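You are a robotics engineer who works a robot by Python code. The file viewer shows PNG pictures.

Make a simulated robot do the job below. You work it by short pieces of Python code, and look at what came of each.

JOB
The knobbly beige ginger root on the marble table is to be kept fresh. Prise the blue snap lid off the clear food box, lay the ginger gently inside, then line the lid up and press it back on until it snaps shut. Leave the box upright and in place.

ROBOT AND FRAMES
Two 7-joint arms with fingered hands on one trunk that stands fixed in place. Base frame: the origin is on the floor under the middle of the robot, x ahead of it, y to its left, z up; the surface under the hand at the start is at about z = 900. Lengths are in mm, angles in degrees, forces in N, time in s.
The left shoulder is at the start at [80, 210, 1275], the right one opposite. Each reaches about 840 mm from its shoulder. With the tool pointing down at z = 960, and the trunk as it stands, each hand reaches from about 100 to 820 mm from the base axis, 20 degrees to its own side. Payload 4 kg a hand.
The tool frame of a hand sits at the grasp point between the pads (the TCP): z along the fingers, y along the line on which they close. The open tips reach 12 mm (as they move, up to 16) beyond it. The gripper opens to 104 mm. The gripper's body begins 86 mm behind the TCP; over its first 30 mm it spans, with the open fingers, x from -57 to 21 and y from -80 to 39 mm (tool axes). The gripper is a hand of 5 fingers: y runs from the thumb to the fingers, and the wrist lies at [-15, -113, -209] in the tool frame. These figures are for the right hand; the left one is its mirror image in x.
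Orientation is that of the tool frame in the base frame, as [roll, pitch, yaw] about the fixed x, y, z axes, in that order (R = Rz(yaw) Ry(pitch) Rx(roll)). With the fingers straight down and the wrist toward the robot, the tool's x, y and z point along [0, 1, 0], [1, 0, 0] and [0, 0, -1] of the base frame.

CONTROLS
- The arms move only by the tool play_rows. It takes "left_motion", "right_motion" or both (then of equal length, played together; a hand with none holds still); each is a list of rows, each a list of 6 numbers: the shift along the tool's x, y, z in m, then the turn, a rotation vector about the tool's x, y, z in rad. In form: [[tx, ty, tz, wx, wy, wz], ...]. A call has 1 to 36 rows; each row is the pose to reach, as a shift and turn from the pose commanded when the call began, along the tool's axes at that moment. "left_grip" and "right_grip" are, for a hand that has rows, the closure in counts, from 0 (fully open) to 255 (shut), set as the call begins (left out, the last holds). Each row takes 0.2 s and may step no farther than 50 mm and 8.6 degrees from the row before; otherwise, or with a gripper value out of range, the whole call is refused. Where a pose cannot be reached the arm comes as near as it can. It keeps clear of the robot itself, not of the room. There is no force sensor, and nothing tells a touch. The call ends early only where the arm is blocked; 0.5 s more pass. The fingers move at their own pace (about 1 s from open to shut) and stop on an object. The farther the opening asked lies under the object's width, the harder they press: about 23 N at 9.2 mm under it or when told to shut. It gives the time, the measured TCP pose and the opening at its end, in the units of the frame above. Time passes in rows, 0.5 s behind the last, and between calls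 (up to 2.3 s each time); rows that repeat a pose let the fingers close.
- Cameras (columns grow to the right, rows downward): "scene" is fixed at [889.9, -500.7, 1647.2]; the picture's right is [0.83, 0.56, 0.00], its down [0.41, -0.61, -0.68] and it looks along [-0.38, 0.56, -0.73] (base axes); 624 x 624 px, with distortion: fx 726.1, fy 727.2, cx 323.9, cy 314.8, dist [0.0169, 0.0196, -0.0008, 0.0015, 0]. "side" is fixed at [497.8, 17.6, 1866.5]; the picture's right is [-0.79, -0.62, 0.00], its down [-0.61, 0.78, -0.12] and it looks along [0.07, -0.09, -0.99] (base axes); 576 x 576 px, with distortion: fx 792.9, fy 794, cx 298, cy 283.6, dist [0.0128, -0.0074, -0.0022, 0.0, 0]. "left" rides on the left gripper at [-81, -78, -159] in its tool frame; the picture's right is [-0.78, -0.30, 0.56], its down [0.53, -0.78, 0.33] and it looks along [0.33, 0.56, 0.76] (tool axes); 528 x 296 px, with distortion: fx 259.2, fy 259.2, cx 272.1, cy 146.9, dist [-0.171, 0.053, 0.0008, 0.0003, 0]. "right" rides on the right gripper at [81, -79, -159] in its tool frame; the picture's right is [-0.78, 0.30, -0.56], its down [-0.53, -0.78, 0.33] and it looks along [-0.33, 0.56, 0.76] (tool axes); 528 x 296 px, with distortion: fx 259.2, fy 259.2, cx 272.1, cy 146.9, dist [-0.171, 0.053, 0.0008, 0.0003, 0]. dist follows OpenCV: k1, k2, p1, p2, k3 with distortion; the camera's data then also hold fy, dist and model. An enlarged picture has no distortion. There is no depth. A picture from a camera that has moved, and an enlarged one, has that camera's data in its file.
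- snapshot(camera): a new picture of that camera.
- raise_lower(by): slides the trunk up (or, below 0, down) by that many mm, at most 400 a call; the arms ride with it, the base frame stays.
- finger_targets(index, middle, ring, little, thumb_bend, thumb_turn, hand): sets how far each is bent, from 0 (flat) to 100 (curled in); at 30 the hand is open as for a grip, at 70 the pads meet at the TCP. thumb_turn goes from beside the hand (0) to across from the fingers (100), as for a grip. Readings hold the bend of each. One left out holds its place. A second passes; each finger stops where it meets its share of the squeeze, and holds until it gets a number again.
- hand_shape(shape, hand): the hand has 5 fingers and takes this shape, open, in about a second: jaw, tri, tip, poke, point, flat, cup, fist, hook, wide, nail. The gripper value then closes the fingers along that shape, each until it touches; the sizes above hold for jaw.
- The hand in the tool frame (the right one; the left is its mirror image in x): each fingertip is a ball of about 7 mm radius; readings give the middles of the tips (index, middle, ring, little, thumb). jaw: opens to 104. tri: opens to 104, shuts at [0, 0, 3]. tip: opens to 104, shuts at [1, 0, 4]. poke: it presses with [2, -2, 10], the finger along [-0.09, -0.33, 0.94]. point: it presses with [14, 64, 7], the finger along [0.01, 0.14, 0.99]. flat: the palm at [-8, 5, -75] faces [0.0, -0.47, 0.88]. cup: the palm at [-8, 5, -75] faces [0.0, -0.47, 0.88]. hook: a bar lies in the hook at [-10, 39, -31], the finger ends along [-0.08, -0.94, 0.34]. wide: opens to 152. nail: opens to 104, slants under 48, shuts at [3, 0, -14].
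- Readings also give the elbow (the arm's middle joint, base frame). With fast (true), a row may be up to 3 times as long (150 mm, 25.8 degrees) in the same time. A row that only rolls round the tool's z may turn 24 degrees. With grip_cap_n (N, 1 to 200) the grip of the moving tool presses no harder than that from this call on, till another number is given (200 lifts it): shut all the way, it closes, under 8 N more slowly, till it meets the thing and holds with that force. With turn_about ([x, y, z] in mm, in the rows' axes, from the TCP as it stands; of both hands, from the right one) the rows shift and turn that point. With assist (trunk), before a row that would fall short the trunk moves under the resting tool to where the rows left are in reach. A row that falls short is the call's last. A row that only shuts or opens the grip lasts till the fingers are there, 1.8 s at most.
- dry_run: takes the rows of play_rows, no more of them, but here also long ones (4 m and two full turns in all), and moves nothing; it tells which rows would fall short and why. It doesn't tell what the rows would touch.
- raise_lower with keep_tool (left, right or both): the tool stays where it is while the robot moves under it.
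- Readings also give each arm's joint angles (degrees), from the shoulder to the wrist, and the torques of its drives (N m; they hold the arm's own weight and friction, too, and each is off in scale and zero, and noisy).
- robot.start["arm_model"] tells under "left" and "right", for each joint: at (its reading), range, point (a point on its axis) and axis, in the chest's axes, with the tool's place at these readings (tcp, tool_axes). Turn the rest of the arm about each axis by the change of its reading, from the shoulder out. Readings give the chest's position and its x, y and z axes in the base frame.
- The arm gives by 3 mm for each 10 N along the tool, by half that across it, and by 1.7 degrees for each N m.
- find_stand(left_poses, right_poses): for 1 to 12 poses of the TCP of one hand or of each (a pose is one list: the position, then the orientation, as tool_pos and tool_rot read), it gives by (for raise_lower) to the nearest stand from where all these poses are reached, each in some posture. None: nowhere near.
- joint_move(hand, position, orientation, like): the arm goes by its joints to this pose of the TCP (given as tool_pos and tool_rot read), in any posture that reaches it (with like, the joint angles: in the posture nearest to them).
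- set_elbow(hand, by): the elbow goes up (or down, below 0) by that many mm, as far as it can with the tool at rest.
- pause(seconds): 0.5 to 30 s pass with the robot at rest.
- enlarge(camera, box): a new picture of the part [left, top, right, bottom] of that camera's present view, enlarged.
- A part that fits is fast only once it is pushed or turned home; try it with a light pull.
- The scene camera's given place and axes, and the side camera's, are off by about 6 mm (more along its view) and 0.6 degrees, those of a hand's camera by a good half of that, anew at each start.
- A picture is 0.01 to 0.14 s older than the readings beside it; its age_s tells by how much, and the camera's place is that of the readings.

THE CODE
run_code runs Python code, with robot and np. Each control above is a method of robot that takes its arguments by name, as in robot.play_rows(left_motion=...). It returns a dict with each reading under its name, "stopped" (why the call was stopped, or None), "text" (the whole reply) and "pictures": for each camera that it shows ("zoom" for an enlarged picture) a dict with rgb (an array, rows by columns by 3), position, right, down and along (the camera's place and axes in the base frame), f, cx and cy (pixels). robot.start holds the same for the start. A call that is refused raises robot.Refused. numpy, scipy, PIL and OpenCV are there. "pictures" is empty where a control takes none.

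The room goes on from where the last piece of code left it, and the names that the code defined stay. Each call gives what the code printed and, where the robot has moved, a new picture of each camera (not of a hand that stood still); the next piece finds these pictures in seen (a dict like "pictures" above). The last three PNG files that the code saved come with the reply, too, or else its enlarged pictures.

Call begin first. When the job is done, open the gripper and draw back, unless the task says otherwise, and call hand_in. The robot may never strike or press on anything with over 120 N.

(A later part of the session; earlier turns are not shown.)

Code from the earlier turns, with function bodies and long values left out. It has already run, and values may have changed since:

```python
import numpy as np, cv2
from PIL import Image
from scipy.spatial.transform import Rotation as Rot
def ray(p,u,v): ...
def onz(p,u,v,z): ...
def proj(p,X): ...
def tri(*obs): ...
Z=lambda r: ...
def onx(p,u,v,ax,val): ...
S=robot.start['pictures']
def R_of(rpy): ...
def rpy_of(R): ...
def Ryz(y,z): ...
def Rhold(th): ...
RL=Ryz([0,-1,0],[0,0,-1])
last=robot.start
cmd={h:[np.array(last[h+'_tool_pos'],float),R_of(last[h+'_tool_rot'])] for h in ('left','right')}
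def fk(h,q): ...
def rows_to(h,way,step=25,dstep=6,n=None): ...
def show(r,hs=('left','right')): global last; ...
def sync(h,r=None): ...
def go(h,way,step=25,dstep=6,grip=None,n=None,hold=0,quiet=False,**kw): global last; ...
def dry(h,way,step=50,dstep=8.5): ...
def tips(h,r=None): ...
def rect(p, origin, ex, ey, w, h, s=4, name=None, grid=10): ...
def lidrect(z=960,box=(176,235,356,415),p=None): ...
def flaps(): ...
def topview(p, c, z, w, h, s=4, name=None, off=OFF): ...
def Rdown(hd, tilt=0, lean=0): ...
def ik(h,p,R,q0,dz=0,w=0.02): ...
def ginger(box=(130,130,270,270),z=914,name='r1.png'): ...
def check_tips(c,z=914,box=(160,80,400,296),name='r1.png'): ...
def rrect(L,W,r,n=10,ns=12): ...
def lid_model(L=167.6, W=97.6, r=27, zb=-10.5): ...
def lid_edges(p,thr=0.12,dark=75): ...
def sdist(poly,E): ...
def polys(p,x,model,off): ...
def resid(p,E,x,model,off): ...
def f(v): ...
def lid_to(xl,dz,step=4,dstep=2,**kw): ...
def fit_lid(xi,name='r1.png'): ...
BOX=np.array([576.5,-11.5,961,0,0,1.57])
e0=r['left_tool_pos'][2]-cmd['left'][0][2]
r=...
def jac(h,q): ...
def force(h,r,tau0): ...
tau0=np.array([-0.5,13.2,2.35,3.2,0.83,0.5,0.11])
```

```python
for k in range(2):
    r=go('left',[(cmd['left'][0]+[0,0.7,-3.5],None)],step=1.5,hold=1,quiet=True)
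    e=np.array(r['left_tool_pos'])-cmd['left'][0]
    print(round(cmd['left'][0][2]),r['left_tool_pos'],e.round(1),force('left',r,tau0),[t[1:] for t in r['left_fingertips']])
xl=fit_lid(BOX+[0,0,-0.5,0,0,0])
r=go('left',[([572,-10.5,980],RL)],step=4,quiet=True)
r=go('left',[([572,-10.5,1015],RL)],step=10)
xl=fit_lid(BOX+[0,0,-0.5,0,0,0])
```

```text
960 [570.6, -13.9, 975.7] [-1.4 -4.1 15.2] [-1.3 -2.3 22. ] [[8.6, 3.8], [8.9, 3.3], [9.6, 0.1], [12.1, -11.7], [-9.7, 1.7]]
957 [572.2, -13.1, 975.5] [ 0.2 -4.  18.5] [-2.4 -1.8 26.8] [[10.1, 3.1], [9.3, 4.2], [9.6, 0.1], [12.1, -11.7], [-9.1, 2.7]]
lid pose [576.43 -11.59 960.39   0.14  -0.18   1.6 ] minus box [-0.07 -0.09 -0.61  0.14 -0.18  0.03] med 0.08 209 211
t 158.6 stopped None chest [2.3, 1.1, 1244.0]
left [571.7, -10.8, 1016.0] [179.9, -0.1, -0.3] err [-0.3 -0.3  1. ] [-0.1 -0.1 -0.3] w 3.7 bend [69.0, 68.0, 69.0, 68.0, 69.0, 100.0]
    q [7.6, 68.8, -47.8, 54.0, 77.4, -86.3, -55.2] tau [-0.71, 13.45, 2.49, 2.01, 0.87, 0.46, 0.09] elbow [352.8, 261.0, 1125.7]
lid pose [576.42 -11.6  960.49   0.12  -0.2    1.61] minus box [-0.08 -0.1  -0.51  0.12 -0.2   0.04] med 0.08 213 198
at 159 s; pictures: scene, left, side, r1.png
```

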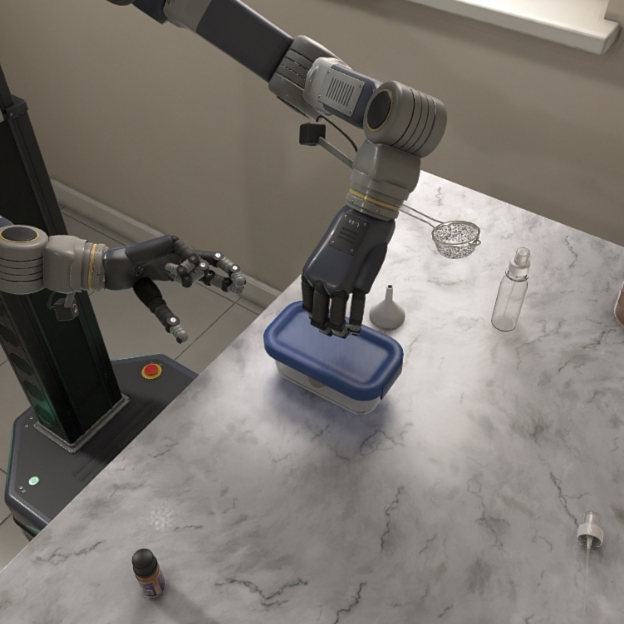

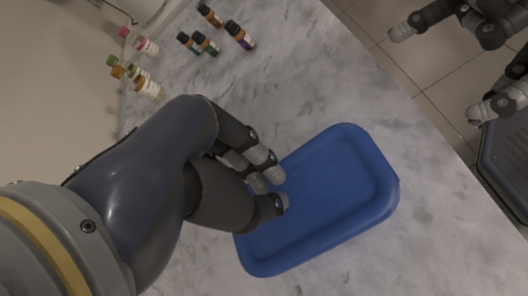

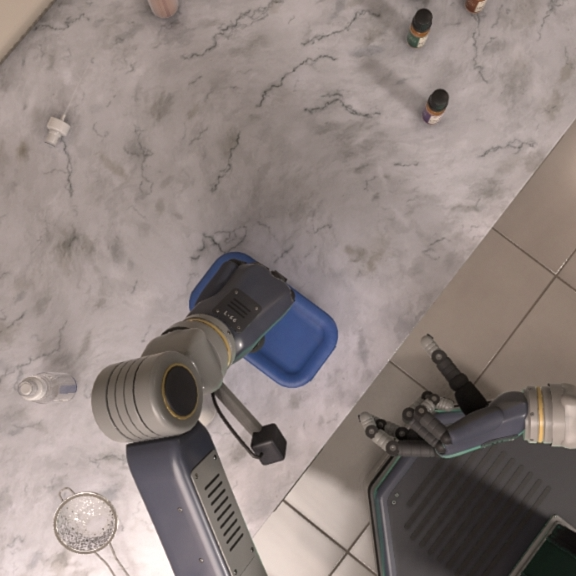

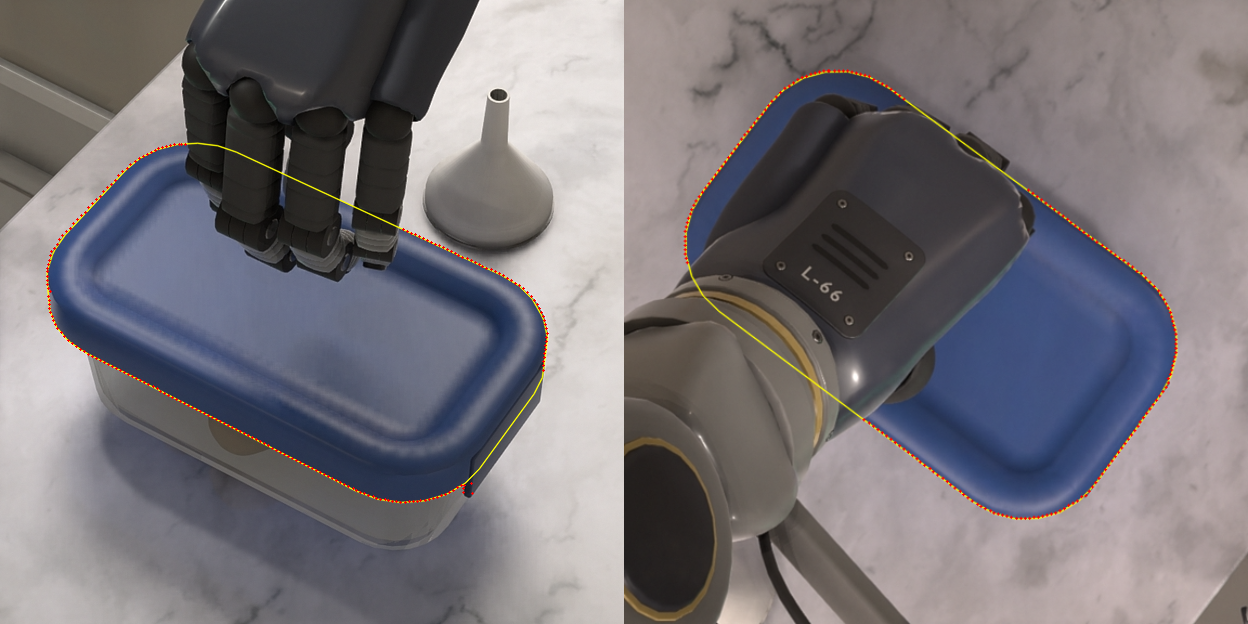

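```python
r=robot.hand_shape(shape='wide',hand='left')
RL2=Rot.from_euler('z',1.6,degrees=True).as_matrix()@RL
r=go('left',[([571,-10.5,990],RL2)],step=10,grip=42,hold=3,quiet=True)
r=go('left',[([571,-10.5,958],RL2)],step=6,hold=1); print(tips('left').round(1))
r=go('left',[(cmd['left'][0],None)],grip=115,hold=5,grip_cap_n=10); print(tips('left').round(1))
def rview():
    zr=robot.enlarge(camera='right', box=[170,110,330,270])
    return rect(Z(zr),[492,60,1000],[0,-1,0],[0,0,-1],150,115,s=4)
i0=rview(); s0=Z(robot.enlarge(camera='scene', box=[250,270,425,430]))['rgb']
zdown=cmd['left'][0].copy()
r=go('left',[(cmd['left'][0]+[0,0,10],None)],step=2,hold=2)
i1=rview(); s1=Z(robot.enlarge(camera='scene', box=[250,270,425,430]))['rgb']
xl=fit_lid(BOX+[0,0,7,0,0,0])
Image.fromarray(np.hstack([i0,i1])).save('r2.png'); Image.fromarray(np.hstack([s0,s1])).save('r3.png')
```

```text
t 162.6 stopped None chest [3.4, 0.4, 1244.6]
left [571.5, -11.2, 959.8] [179.8, 0.4, 1.5] err [ 0.5 -0.7  1.8] [-0.2  0.4 -0.1] w 127.0 bend [24.0, 24.0, 22.0, 15.0, 0.0, 100.0]
    q [8.4, 63.5, -50.6, 53.2, 76.1, -80.5, -57.4] tau [-0.72, 13.52, 2.31, 3.02, 0.94, 0.49, 0.04] elbow [339.9, 266.3, 1099.0]
[[568.6 -81.2 963.7]
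 [584.4 -80.5 963. ]
 [600.9 -81.4 966.7]
 [615.9 -77.2 986.7]
 [569.3  58.6 964.6]]
t 164.8 stopped None chest [2.9, 0.5, 1244.6]
left [571.6, -10.8, 960.9] [-179.9, 0.2, 1.4] err [ 0.6 -0.3  2.9] [ 0.1  0.2 -0.2] w 93.7 bend [35.0, 35.0, 36.0, 41.0, 19.0, 98.0]
    q [8.3, 63.8, -50.7, 53.2, 76.0, -80.7, -57.2] tau [-0.61, 11.84, 1.72, 2.25, 0.76, 0.47, 0.09] elbow [339.2, 260.1, 1100.5]
[[567.5 -62.8 957.1]
 [585.1 -62.1 956.9]
 [600.7 -61.6 960.7]
 [615.  -56.5 974.8]
 [569.4  47.6 959.3]]
t 166.3 stopped None chest [3.6, 0.4, 1244.6]
left [570.7, -11.4, 969.0] [179.7, 0.4, 1.5] err [-0.3 -0.9  1. ] [-0.3  0.4 -0.1] w 93.8 bend [35.0, 35.0, 36.0, 41.0, 20.0, 98.0]
    q [8.4, 64.4, -50.2, 53.7, 76.3, -81.5, -56.6] tau [-0.86, 13.85, 2.12, 3.41, 1.08, 0.58, 0.06] elbow [341.7, 264.3, 1104.0]
lid pose [576.7   -9.07 968.11  -1.27   1.8    1.92] minus box [ 0.2   2.43  7.11 -1.27  1.8   0.35] med 0.11 175 191
at 166 s; pictures: scene, left, side, r1.png, r2.png, r3.png
```

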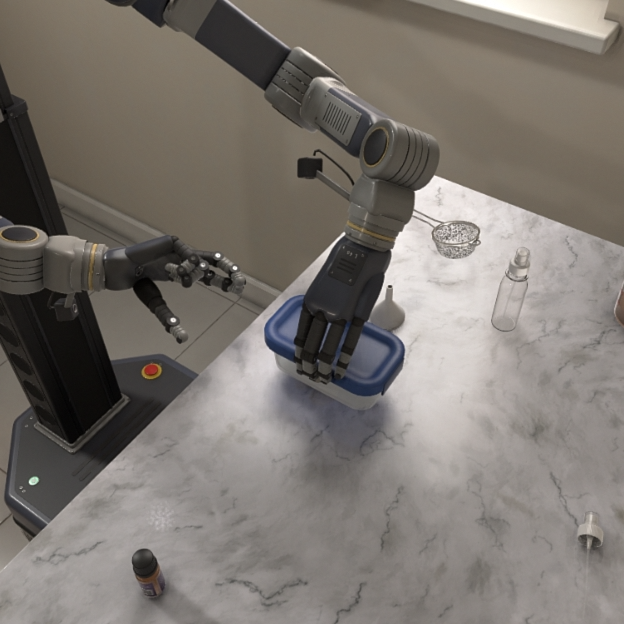

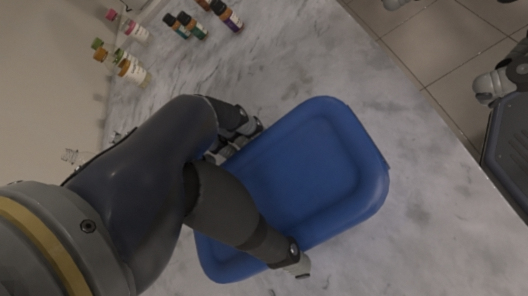

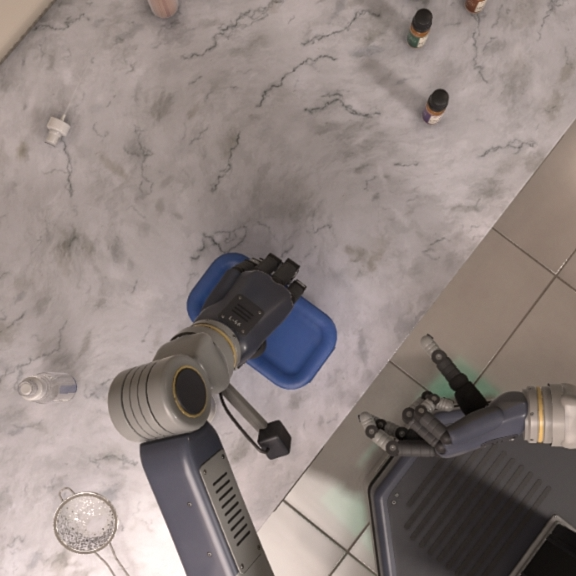

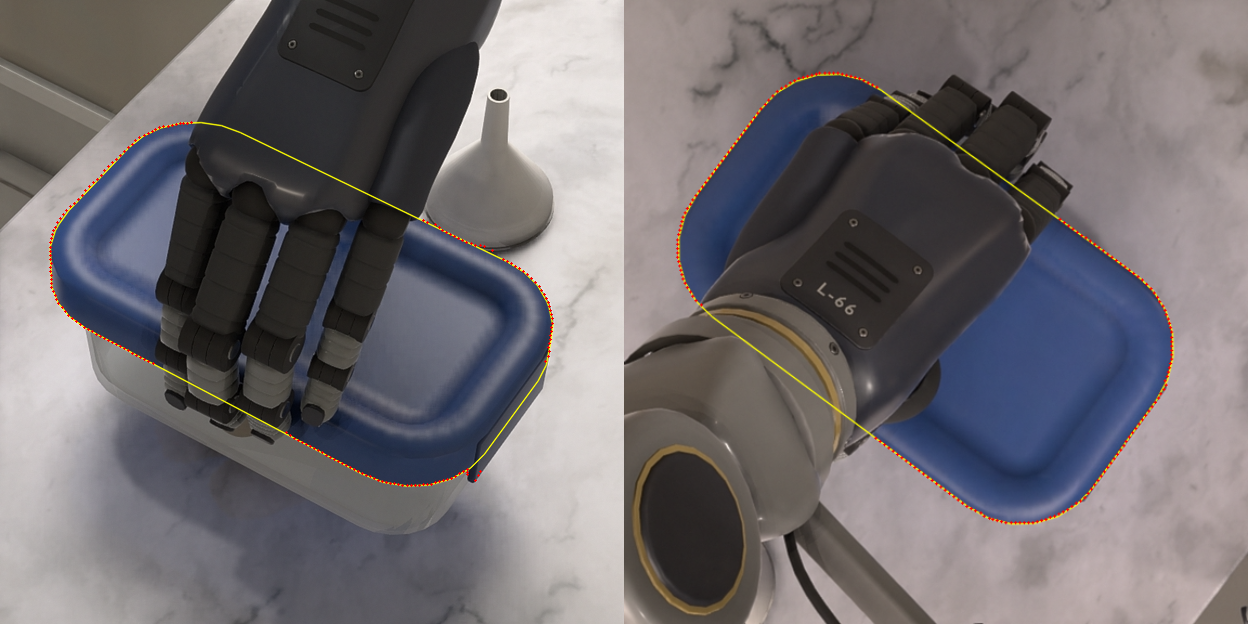

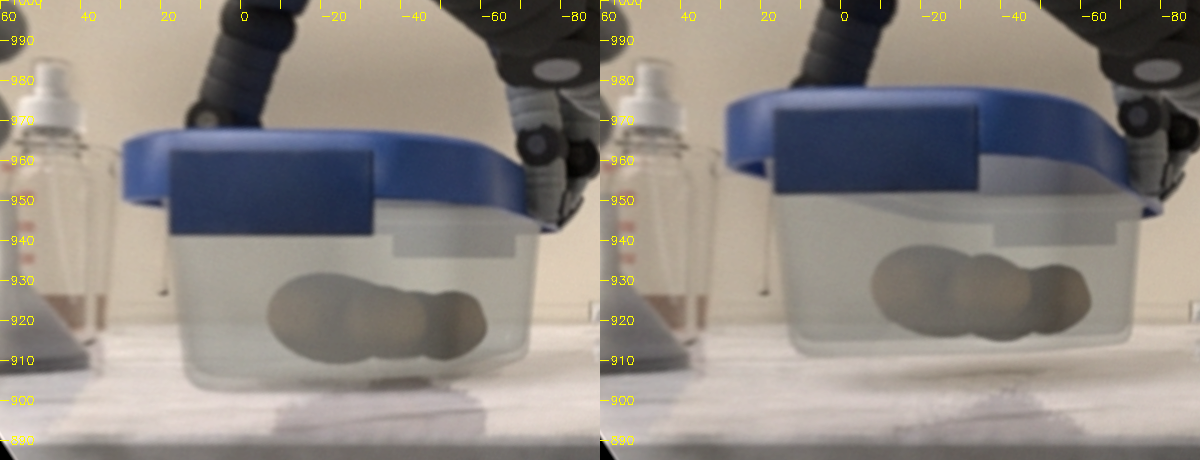

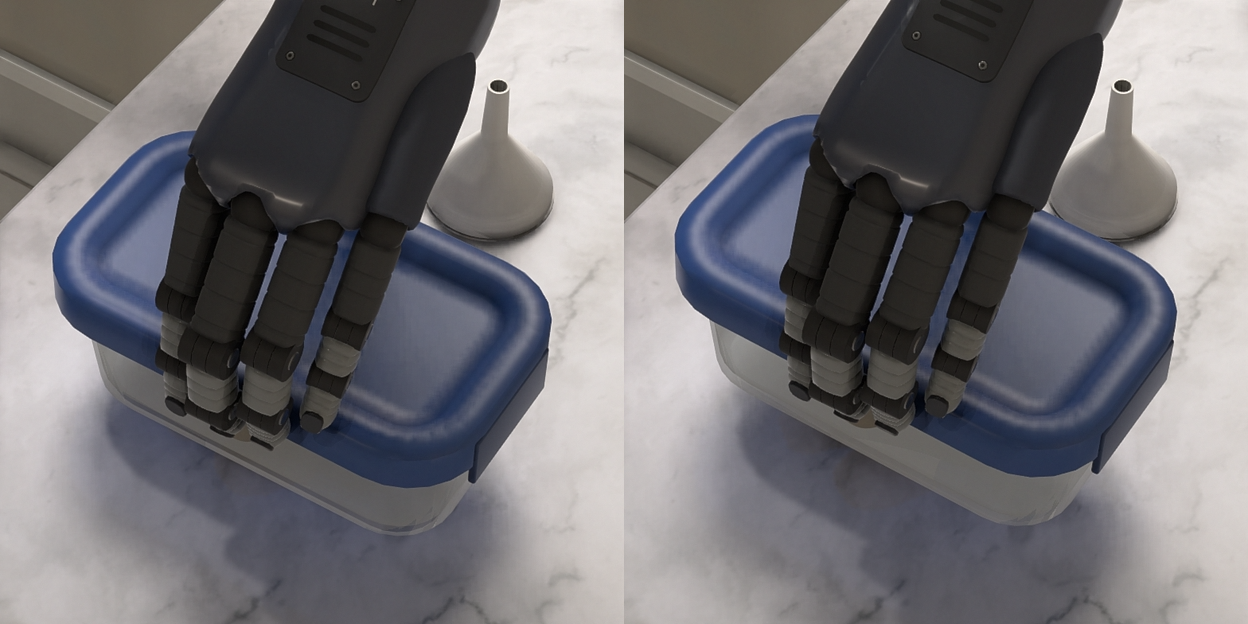

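```python
r=go('left',[(cmd['left'][0]+[-6,0,-1],RL)],step=2,quiet=True)
r=go('left',[(cmd['left'][0]+[0,0,-9],None)],step=1.5,hold=2)
r=go('left',[(cmd['left'][0],None)],grip=38,hold=4); print(r['left_fingertips'])
r=go('left',[(cmd['left'][0]+[0,0,24],None)],step=5,quiet=True)
r=go('left',[(cmd['left'][0]+[0,0,60],None),([520,200,1130],Rdown(-45,0))],step=20,dstep=6)
xl=fit_lid([570.5,-9,960.5,0,0,0.3])
zs=robot.enlarge(camera='scene', box=[245,270,415,440])
i1=rview(); Image.fromarray(i1).save('r2.png'); Image.fromarray(Z(zs)['rgb']).save('r3.png')
```

```text
t 169.4 stopped None chest [2.9, 0.3, 1244.7]
left [564.7, -13.0, 962.4] [179.9, 0.3, 0.4] err [-0.3 -2.5  4.4] [-0.1  0.3  0.4] w 93.5 bend [35.0, 35.0, 36.0, 41.0, 19.0, 98.0]
    q [8.7, 63.1, -50.5, 54.6, 75.9, -81.6, -57.5] tau [-0.29, 12.1, 2.11, 2.22, 0.6, 0.25, 0.11] elbow [333.7, 267.4, 1096.7]
t 171.6 stopped None chest [3.3, 0.5, 1244.6]
left [562.9, -10.9, 959.9] [179.8, 0.4, 0.3] err [-2.1 -0.4  1.9] [-0.2  0.4  0.3] w 129.2 bend [23.0, 23.0, 22.0, 15.0, 0.0, 100.0]
    q [8.8, 62.9, -50.4, 54.6, 76.0, -81.5, -57.7] tau [-0.47, 13.4, 2.1, 3.06, 0.89, 0.55, 0.04] elbow [336.6, 261.8, 1095.6]
[[-6.9, 70.7, -5.4], [10.8, 73.3, -4.2], [28.4, 71.7, -8.2], [42.5, 68.6, -27.2], [0.1, -72.8, -5.9]]
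t 176.9 stopped None chest [1.1, 0.8, 1245.4]
left [520.0, 200.4, 1132.7] [179.9, 0.0, 45.1] err [0.  0.4 2.7] [-0.1 -0.1  0.1] w 129.2 bend [23.0, 23.0, 22.0, 15.0, 0.0, 100.0]
    q [41.2, 68.2, -40.7, 92.0, 70.5, -99.6, -12.0] tau [-0.58, 11.22, 2.84, 0.42, 0.4, 0.8, 0.11] elbow [276.6, 400.5, 1120.8]
lid pose [569.87  -9.16 960.4    0.08  -0.21   0.43] minus box [-6.63  2.34 -0.6   0.08 -0.21 -1.14] med 0.07 261 267
at 177 s; pictures: scene, left, side, r1.png, r2.png, r3.png
```

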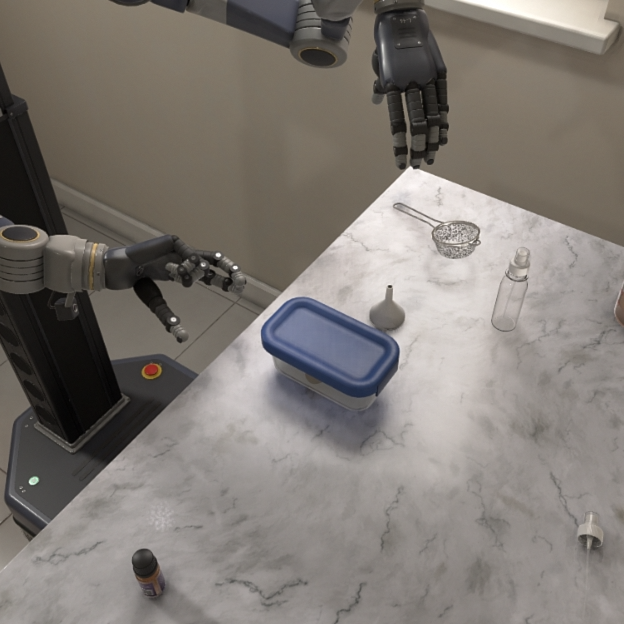

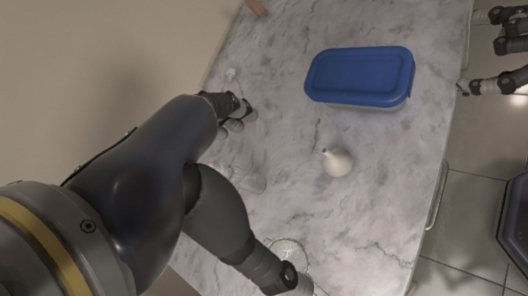

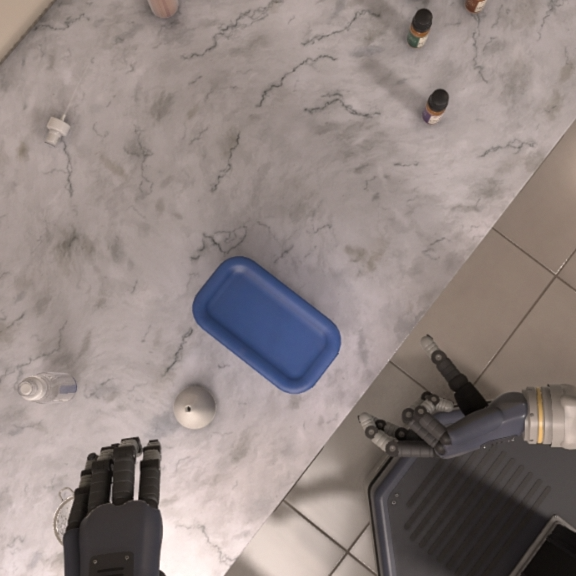

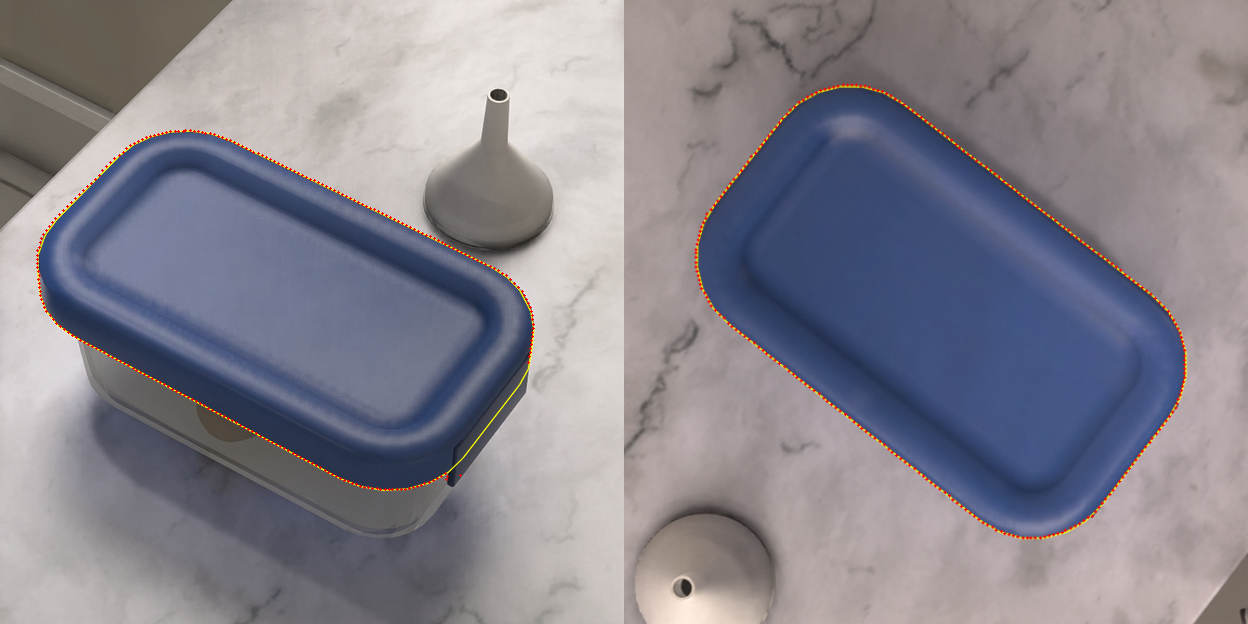

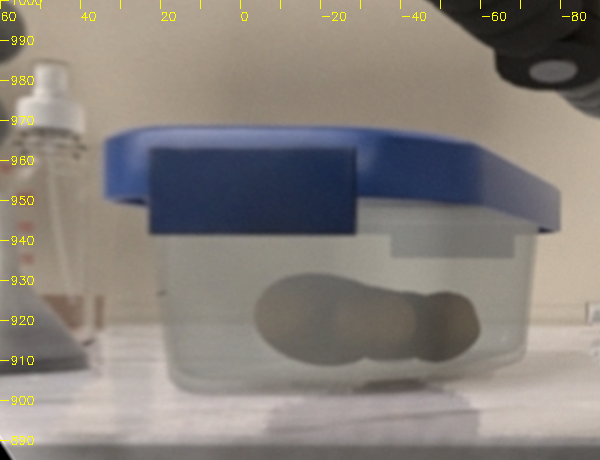

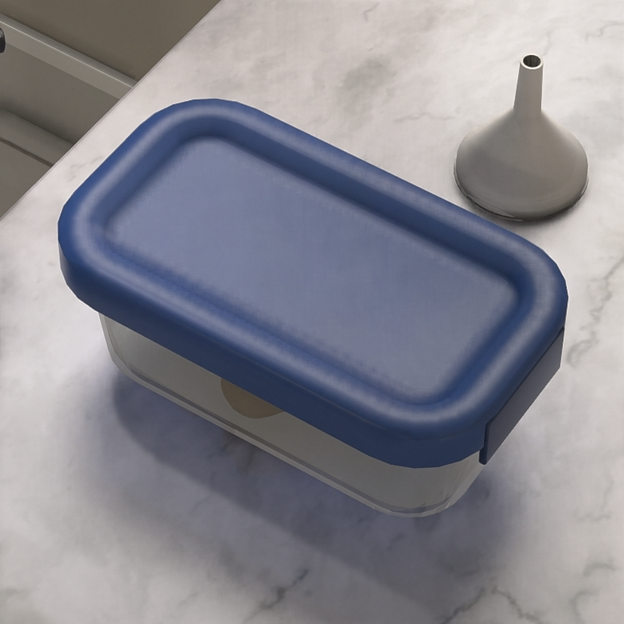

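```python
sync('right')
way=[([410,-110,1040],None),([430,-220,1110],Rhold(35))]
d_=dry('right',way)
if 'every row' in d_['text']:
    r=go('right',way,step=20,dstep=5)
r=robot.hand_shape(shape='jaw',hand='right'); r=robot.hand_shape(shape='jaw',hand='left'); show(r)
n1=robot.snapshot(camera='side')['pictures']['side']['rgb']; n2=robot.snapshot(camera='scene')['pictures']['scene']['rgb']
Image.fromarray(np.hstack([S['side']['rgb'],n1])).save('r1.png'); Image.fromarray(np.hstack([S['scene']['rgb'],n2])).save('r2.png')
```

```text
5 every row is in reach
right fingertips at the last pose, as now bent (base frame): [[428.0, -165.0, 1100.0], [438.0, -164.0, 1114.0], [399.0, -226.0, 1161.0], [400.0, -228.0, 1174.0], [432.0, -275.0, 1107.0]]
t 180.1 stopped None chest [3.0, 0.5, 1245.5]
right [429.1, -221.3, 1109.7] [-180.0, 54.9, -179.9] err [-0.9 -1.3 -0.3] [-0.   0.1  0.1] w 96.8 bend [33.0, 33.0, 95.0, 96.0, 33.0, 97.0]
    q [36.8, 24.9, -2.9, 128.9, 66.9, -107.7, -93.8] tau [-0.09, 7.23, 2.38, 2.76, 0.38, 0.77, 0.18] elbow [166.6, -278.3, 966.8]
t 182.0 stopped None chest [3.0, 0.5, 1245.4]
left [519.6, 200.1, 1132.2] [179.9, 0.0, 45.1] err [-0.4  0.1  2.2] [-0.1 -0.1  0.1] w 96.1 bend [30.0, 30.0, 30.0, 26.0, 34.0, 98.0]
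    q [41.3, 68.2, -40.7, 92.1, 70.6, -99.6, -12.0] tau [-0.16, 11.0, 2.28, 1.38, 0.37, 0.9, 0.08] elbow [279.1, 402.4, 1122.5]
right [428.9, -220.6, 1109.6] [179.9, 54.9, 180.0] err [-1.1 -0.6 -0.4] [0.1 0.1 0.1] w 97.9 bend [31.0, 30.0, 30.0, 34.0, 34.0, 97.0]
    q [36.7, 24.8, -3.0, 129.0, 66.8, -107.6, -93.7] tau [0.18, 7.66, 1.85, 2.53, 0.49, 0.76, 0.16] elbow [166.7, -273.8, 963.4]
at 182 s; pictures: scene, right, left, side, r1.png, r2.png
```

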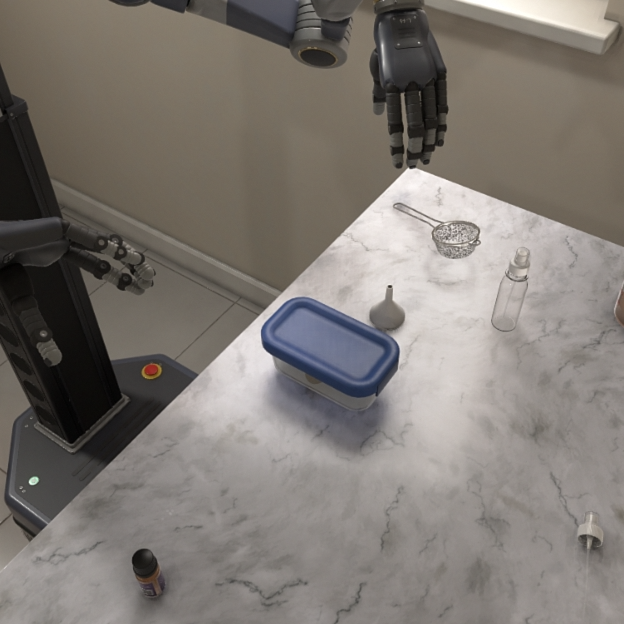

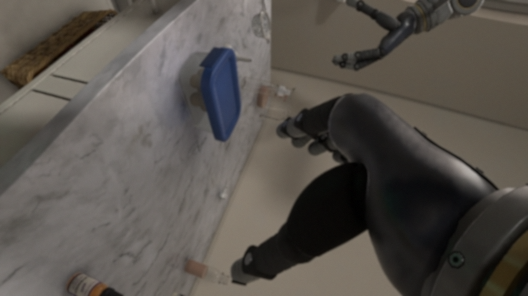

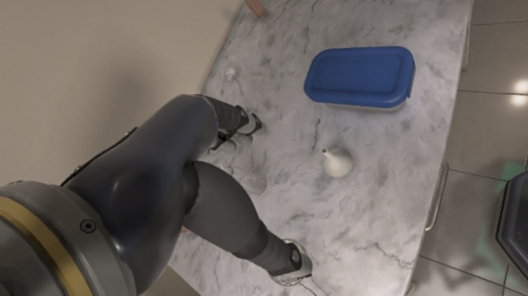

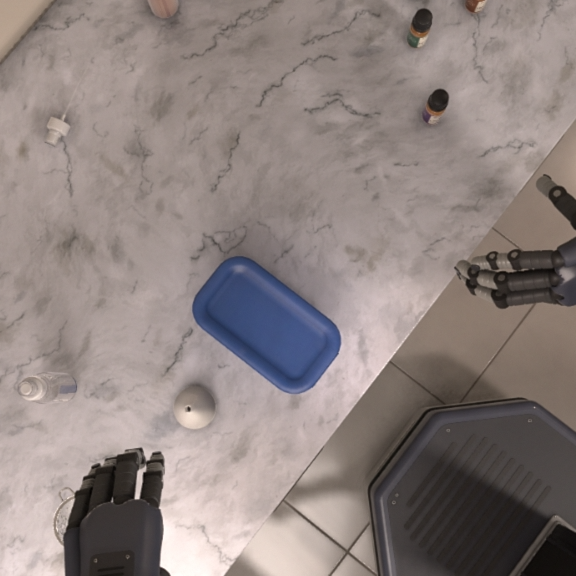

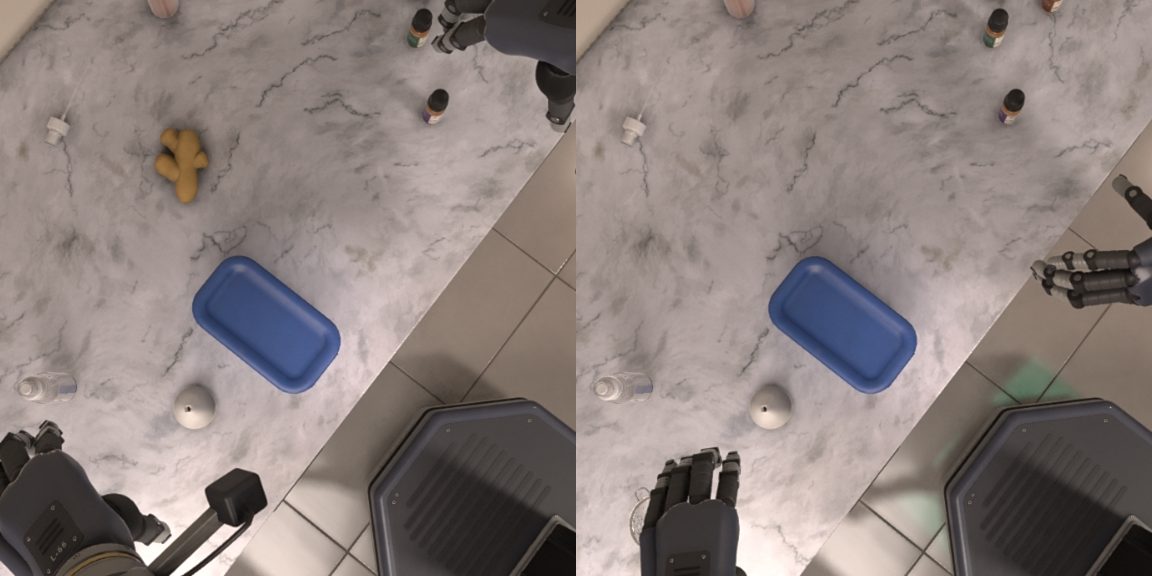

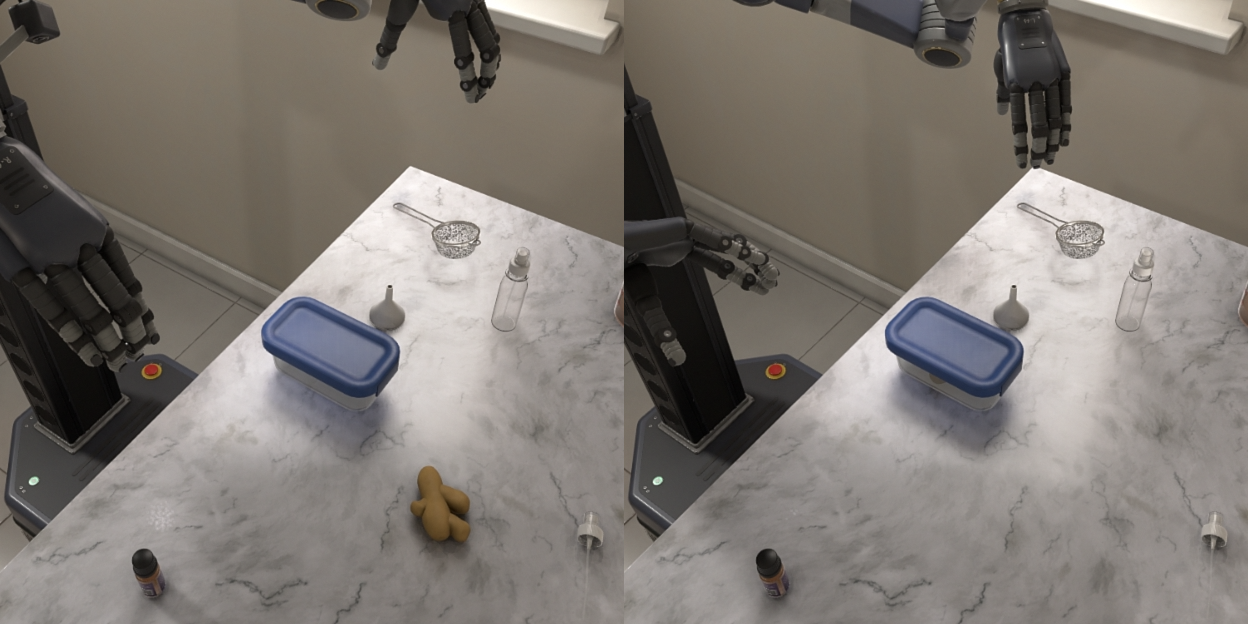

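Request:
hand_in()

```text
Handed in.
```

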